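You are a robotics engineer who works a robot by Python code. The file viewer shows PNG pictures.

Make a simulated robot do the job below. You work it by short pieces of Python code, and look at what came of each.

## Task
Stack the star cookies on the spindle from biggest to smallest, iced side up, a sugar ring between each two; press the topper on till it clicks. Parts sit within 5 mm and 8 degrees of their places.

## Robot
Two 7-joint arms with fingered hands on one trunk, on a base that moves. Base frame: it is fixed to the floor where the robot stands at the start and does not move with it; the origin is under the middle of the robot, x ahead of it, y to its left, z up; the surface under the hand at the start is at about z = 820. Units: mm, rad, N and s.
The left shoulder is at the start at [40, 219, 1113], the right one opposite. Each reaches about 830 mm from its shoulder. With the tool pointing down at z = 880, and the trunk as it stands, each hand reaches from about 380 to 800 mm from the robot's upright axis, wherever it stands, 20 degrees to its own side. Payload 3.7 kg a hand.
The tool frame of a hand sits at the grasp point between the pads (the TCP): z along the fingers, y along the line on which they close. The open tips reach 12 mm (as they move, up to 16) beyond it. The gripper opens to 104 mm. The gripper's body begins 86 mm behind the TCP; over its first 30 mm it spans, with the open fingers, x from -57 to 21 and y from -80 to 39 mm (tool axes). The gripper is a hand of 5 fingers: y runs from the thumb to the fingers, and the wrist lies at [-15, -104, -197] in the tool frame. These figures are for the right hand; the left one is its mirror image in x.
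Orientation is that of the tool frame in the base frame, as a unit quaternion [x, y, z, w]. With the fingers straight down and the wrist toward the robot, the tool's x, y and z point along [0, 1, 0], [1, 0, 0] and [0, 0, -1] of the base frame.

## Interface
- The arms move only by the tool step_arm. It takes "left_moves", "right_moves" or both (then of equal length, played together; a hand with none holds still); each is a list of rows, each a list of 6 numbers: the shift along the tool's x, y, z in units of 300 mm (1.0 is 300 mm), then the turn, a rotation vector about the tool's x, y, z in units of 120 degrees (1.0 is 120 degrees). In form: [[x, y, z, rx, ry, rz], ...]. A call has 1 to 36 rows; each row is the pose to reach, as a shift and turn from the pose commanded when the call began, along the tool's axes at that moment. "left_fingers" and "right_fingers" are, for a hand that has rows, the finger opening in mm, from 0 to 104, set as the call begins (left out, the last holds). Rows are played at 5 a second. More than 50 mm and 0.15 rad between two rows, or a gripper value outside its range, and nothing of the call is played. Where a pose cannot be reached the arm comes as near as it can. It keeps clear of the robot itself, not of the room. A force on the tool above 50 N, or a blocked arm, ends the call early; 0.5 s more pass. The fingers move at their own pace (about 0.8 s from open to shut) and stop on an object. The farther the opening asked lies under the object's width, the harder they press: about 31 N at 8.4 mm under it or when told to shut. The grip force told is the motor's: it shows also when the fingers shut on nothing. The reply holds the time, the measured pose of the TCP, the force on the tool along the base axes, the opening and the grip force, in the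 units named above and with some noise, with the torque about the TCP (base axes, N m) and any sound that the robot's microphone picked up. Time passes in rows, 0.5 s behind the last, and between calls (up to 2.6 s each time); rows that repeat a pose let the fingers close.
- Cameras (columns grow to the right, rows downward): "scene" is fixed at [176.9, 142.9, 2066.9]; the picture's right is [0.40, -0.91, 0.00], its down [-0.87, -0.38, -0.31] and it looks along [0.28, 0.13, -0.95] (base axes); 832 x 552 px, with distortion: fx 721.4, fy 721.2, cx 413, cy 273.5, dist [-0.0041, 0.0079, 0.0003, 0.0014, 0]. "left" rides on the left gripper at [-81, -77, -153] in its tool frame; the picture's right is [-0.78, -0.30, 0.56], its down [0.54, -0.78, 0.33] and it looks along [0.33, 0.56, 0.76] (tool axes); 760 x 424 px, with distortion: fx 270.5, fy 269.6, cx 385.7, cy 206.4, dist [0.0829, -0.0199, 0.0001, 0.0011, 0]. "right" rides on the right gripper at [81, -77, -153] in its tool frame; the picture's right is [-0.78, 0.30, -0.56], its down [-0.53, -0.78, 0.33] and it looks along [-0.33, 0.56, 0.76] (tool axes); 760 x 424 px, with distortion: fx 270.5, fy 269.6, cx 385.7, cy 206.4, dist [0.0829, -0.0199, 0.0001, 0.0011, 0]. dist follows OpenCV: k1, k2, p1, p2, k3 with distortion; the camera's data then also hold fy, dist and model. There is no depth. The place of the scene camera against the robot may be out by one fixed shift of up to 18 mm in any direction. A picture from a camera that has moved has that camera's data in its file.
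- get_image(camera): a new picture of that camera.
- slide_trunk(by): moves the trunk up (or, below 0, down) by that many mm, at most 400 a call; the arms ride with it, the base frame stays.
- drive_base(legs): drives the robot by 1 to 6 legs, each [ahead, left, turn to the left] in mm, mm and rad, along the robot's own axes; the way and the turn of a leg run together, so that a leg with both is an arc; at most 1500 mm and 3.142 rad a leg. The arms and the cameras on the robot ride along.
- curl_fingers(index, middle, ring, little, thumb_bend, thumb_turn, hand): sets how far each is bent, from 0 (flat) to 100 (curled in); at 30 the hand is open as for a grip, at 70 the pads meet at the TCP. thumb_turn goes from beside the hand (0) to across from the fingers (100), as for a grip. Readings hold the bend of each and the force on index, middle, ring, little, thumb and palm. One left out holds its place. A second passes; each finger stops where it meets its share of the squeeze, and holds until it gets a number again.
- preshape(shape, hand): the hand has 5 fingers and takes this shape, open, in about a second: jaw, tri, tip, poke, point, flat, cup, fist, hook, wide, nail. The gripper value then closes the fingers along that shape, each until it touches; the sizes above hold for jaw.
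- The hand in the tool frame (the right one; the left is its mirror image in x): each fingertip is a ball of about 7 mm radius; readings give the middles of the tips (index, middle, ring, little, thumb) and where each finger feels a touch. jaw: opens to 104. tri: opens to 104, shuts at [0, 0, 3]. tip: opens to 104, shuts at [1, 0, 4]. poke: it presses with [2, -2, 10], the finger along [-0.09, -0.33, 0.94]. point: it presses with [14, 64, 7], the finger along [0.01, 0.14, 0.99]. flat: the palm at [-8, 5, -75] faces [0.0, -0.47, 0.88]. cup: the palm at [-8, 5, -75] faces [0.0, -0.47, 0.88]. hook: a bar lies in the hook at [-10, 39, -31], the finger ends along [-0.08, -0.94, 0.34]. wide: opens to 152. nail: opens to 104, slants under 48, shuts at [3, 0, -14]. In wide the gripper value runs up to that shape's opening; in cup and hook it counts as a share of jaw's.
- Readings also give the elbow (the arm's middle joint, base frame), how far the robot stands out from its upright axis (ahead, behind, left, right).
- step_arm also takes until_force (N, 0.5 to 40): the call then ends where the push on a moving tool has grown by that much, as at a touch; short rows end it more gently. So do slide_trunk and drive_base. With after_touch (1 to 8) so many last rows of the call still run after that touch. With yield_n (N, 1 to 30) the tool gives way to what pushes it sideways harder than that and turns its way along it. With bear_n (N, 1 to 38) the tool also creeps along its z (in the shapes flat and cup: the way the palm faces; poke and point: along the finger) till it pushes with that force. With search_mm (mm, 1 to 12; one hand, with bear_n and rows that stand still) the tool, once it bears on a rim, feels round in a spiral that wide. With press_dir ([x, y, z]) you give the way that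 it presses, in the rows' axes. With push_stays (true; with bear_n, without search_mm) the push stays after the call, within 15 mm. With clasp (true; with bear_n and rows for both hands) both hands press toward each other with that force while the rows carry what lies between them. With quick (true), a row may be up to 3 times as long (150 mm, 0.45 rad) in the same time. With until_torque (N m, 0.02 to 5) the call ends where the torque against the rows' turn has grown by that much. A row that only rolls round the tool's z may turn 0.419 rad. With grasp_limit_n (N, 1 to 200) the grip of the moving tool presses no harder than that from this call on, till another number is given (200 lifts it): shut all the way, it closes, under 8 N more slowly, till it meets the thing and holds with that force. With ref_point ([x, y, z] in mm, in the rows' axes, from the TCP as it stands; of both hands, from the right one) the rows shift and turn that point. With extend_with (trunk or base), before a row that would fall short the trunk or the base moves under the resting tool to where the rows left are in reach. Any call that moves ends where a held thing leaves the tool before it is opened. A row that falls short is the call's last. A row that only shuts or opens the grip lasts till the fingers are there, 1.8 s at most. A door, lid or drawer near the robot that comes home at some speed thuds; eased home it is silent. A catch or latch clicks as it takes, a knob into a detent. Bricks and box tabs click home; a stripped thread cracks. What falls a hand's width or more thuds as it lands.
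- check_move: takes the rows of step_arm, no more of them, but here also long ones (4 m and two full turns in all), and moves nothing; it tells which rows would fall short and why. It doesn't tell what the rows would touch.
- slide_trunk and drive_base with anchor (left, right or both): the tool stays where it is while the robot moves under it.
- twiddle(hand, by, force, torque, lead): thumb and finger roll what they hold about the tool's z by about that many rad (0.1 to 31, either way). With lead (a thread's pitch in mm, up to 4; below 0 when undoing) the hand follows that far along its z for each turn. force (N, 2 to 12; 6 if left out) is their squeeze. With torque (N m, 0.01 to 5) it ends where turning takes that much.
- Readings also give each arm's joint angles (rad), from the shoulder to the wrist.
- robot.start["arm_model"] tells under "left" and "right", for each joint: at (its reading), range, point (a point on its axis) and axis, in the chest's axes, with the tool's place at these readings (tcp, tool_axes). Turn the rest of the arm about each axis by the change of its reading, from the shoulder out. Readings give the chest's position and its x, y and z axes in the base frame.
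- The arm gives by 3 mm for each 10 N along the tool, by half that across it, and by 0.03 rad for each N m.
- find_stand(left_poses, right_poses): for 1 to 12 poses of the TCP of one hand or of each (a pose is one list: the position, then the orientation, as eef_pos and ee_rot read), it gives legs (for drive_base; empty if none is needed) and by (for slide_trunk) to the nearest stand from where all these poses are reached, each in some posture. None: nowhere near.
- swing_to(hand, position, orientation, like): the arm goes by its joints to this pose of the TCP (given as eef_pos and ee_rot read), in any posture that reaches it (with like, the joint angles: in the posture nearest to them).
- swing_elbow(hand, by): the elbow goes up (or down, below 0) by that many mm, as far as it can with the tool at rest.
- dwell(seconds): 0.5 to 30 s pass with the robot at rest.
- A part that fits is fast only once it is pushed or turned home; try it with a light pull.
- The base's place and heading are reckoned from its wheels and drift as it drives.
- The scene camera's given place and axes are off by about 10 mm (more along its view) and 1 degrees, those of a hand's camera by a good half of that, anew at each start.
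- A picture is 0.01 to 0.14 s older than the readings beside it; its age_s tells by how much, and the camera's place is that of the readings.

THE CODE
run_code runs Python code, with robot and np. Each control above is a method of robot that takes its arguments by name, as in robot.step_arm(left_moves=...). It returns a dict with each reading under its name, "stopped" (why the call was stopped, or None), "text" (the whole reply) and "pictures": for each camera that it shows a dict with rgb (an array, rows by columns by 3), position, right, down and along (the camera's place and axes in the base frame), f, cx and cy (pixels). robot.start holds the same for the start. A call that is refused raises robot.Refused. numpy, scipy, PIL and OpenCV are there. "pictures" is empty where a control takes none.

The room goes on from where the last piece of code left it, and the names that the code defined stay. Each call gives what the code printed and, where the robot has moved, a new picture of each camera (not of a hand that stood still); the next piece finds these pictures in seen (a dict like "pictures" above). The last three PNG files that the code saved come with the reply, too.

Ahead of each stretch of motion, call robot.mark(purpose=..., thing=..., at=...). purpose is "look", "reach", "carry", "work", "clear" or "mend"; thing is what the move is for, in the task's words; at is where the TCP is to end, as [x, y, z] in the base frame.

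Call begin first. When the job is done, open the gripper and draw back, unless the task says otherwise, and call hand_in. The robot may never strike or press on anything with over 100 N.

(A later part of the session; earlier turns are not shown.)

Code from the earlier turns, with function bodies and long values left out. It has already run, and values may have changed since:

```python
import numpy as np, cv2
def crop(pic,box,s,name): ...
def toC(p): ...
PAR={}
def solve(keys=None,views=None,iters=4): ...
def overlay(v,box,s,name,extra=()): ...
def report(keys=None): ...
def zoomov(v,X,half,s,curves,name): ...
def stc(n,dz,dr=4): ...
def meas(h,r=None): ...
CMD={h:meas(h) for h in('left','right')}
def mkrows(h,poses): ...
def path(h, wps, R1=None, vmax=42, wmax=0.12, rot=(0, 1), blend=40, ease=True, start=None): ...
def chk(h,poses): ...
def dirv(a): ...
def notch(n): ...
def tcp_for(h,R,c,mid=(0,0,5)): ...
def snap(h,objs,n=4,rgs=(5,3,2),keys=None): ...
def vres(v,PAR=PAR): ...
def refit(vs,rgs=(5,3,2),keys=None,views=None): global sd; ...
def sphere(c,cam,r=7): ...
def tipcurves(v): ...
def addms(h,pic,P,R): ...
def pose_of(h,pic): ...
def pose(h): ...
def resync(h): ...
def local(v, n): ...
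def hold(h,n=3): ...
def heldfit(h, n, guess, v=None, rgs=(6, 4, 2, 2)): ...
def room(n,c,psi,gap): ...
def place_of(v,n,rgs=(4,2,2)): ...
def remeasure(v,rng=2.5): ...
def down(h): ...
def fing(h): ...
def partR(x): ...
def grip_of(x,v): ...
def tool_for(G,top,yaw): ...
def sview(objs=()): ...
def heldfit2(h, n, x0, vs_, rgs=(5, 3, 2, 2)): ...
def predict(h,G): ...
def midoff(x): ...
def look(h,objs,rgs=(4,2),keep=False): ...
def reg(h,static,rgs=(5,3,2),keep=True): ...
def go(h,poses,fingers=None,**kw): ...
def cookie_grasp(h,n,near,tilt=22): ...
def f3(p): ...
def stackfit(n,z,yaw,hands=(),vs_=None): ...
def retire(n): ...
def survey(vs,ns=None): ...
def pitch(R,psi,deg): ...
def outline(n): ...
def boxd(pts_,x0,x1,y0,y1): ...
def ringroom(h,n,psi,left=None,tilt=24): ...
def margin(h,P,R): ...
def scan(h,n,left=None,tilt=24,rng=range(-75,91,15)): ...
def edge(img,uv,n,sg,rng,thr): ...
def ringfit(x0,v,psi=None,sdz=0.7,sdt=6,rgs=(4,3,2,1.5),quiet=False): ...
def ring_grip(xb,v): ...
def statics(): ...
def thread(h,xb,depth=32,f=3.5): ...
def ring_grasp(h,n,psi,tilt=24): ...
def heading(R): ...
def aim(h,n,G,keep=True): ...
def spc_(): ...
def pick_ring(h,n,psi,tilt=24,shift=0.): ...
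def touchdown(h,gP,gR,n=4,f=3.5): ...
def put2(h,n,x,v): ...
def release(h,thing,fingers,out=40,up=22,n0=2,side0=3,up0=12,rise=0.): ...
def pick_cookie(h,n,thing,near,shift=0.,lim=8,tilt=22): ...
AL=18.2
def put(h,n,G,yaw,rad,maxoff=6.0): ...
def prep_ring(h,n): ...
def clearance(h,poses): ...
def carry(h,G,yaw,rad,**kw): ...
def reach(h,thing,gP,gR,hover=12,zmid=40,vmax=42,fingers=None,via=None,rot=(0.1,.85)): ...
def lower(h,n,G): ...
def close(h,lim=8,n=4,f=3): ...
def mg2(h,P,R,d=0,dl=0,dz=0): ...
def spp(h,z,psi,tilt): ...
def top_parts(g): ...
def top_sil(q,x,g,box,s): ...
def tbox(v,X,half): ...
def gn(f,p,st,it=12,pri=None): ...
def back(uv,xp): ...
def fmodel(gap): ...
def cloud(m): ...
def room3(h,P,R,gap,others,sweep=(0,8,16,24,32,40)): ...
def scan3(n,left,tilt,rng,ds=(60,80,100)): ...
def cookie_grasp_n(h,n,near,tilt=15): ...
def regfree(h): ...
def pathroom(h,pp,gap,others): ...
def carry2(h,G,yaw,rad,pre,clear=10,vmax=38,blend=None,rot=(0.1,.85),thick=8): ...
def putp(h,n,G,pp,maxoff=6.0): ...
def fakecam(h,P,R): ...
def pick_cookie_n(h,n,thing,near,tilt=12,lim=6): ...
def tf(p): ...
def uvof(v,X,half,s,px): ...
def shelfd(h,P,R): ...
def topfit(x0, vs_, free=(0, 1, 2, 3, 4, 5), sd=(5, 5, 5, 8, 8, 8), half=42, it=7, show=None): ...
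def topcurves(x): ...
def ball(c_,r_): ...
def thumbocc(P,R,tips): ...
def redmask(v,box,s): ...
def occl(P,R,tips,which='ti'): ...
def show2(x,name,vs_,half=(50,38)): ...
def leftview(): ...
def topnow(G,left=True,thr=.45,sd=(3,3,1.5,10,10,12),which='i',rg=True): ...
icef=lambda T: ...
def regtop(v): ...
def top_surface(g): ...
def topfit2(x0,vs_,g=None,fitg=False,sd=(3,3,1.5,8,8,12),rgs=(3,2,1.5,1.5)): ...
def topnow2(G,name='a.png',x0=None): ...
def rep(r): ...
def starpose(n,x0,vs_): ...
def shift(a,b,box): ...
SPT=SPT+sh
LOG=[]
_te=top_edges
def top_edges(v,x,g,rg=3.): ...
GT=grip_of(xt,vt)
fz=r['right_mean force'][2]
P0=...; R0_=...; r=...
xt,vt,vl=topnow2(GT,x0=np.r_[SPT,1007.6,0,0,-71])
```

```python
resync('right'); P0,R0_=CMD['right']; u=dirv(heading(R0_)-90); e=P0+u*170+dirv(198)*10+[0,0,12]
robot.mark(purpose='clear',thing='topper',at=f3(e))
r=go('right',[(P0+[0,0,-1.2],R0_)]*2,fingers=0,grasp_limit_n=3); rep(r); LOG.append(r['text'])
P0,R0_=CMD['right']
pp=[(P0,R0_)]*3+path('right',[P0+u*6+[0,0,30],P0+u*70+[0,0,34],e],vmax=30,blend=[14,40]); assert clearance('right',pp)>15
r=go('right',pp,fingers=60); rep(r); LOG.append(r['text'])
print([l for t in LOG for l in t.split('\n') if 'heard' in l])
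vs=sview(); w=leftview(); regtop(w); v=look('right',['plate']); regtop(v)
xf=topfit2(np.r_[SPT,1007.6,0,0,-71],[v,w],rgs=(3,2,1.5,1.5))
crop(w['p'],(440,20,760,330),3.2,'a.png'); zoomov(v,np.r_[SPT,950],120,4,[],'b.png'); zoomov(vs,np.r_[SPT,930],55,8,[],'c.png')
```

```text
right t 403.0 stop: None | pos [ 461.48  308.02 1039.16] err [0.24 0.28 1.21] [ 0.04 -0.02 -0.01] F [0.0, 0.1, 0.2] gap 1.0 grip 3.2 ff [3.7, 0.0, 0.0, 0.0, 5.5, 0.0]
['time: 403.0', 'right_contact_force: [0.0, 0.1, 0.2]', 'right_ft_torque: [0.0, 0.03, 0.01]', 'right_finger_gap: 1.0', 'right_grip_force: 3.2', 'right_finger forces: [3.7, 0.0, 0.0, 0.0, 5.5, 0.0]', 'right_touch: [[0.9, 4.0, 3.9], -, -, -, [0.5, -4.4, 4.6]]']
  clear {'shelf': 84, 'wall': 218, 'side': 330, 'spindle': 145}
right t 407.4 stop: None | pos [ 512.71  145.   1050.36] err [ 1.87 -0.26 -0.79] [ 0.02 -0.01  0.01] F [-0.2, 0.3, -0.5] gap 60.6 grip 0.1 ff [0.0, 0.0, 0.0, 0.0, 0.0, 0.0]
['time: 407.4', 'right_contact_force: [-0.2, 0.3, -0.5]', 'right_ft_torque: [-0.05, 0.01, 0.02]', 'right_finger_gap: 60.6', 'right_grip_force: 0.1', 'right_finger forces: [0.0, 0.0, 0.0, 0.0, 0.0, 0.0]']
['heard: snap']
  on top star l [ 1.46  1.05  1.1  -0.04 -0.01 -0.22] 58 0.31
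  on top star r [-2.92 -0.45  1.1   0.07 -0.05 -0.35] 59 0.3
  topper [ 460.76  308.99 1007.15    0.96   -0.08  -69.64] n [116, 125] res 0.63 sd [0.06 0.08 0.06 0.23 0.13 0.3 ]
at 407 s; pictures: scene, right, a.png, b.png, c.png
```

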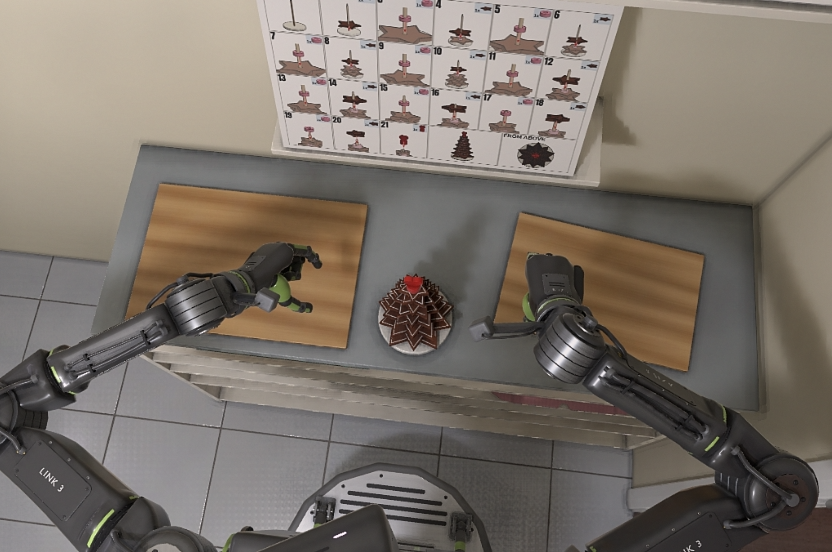

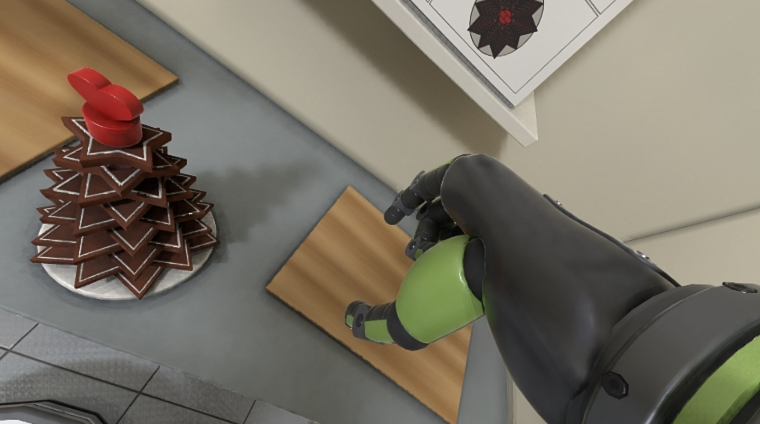

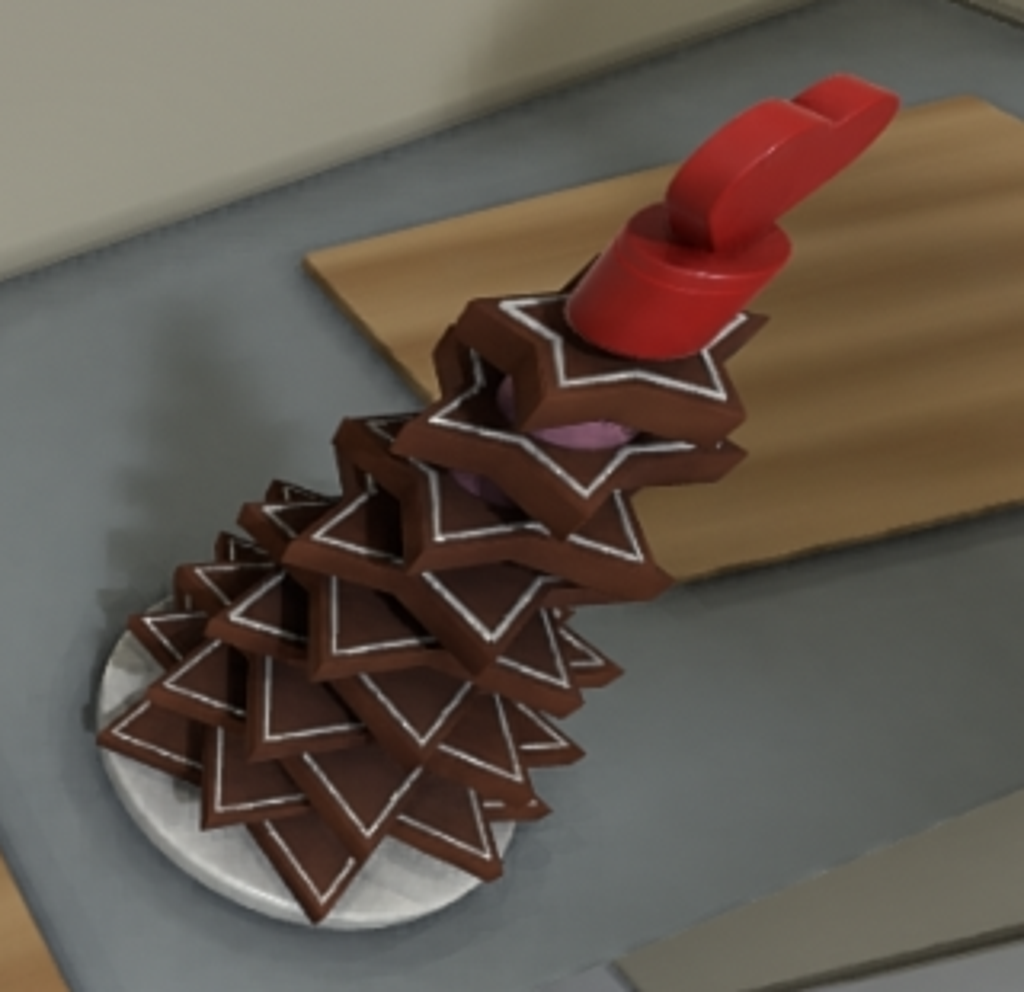

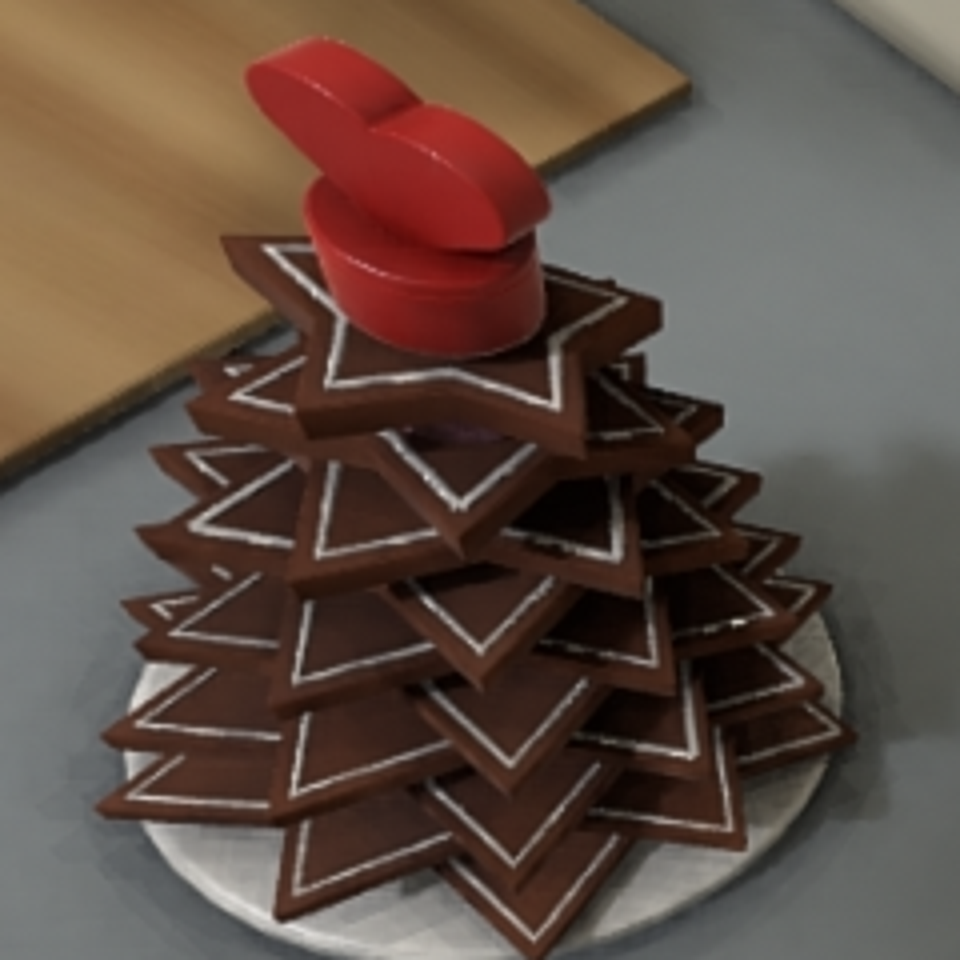

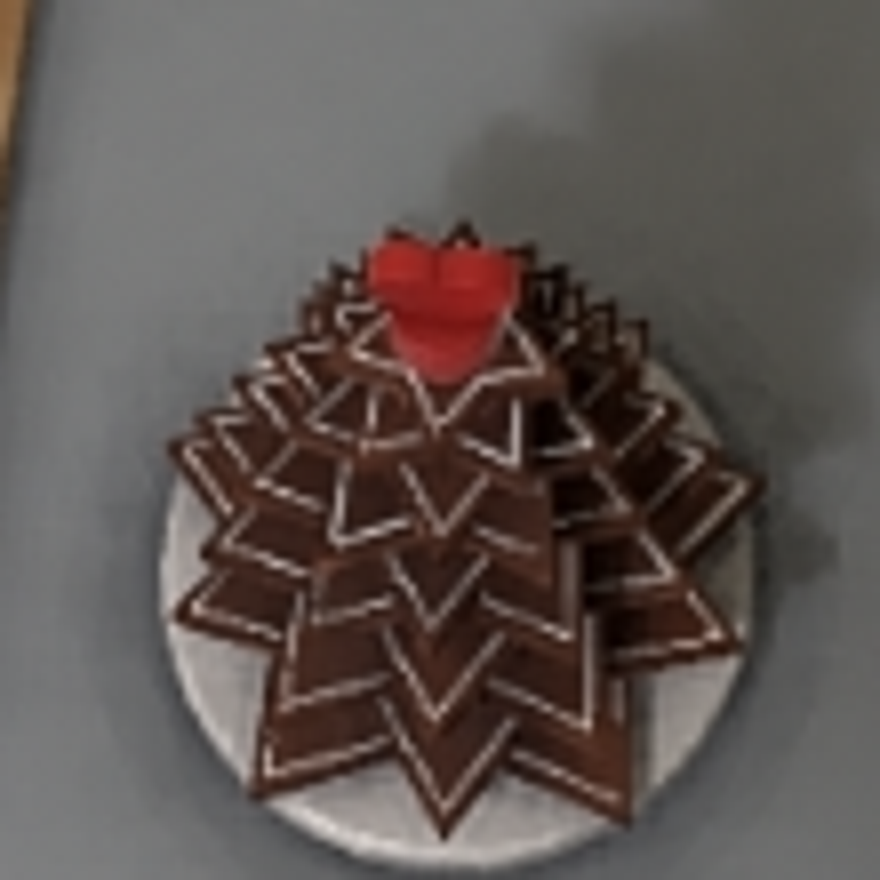

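```python
names=['cE','cG','cI','cF','cA','cJ','cH','cB','cC','cD']
for i,n in enumerate(names):
    z=1003.4-17.6*(9-i); yaw=AL+2-36*(i%2)
    x=heldfit2(None,n,[*SPT,z,0,0,yaw],[w,v,vs],rgs=(3,2,1.5))
    print(n,'size',round(float(PAR[n][3]),1),'z',round(x[2],1),'off',round(float(np.linalg.norm(x[:2]-SPT)),1),'tilt',round(float(np.linalg.norm(x[3:5])),1),'turn vs sheet',round(x[5]-(yaw-2),1))
```

```text
held cE ['l', 'r', 's'] [462.21 308.56 846.51  -1.08   0.38  20.52] n [32, 0, 32, 0, 55, 8] res 0.82 off spindle [-0.09 -1.89]
cE size 64.5 z 846.5 off 1.8 tilt 1.1 turn vs sheet 2.3
  held cG ['l', 'r', 's'] [461.03 308.12 862.     3.45   2.63 -13.72] n [44, 7, 38, 6, 55, 6] res 0.74 off spindle [-1.27 -2.33]
cG size 59.5 z 862.0 off 1.1 tilt 4.3 turn vs sheet 4.1
  held cI ['l', 'r', 's'] [460.6  309.42 880.71   0.85   0.87  20.7 ] n [43, 0, 31, 0, 49, 3] res 0.71 off spindle [-1.69 -1.03]
cI size 54.4 z 880.7 off 0.3 tilt 1.2 turn vs sheet 2.5
  held cF ['l', 'r', 's'] [460.94 309.55 897.95   2.47   1.62 -14.87] n [49, 0, 33, 0, 57, 6] res 0.74 off spindle [-1.36 -0.9 ]
cF size 49.4 z 897.9 off 0.6 tilt 3.0 turn vs sheet 2.9
  held cA ['l', 'r', 's'] [462.03 309.18 915.5    0.41   0.96  20.97] n [42, 5, 47, 3, 48, 4] res 0.7 off spindle [-0.27 -1.27]
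cA size 44.3 z 915.5 off 1.5 tilt 1.0 turn vs sheet 2.8
  held cJ ['l', 'r', 's'] [460.91 310.13 932.78   1.65   1.29 -15.11] n [49, 0, 41, 1, 53, 2] res 0.71 off spindle [-1.39 -0.33]
cJ size 39.4 z 932.8 off 1.1 tilt 2.1 turn vs sheet 2.7
  held cH ['l', 'r', 's'] [460.95 309.3  950.81  -1.54   0.36  20.21] n [41, 0, 48, 0, 44, 5] res 0.78 off spindle [-1.35 -1.15]
cH size 34.5 z 950.8 off 0.5 tilt 1.6 turn vs sheet 2.0
  held cB ['l', 'r', 's'] [461.35 308.1  968.     1.12   0.78 -15.58] n [45, 0, 43, 5, 55, 7] res 0.76 off spindle [-0.95 -2.35]
cB size 29.3 z 968.0 off 1.3 tilt 1.4 turn vs sheet 2.2
  held cC ['l', 'r', 's'] [461.38 308.63 985.72  -0.01   0.41  19.2 ] n [44, 3, 43, 3, 53, 4] res 0.67 off spindle [-0.92 -1.82]
cC size 24.3 z 985.7 off 1.0 tilt 0.4 turn vs sheet 1.0
  held cD ['l', 'r', 's'] [ 461.66  308.49 1003.4    -0.2    -0.16  -17.47] n [56, 0, 56, 3, 56, 6] res 0.45 off spindle [-0.64 -1.97]
cD size 19.2 z 1003.4 off 1.3 tilt 0.3 turn vs sheet 0.3
at 407 s; pictures: none, as the robot has not moved
```

Request:
hand_in()

```text
Handed in.
```

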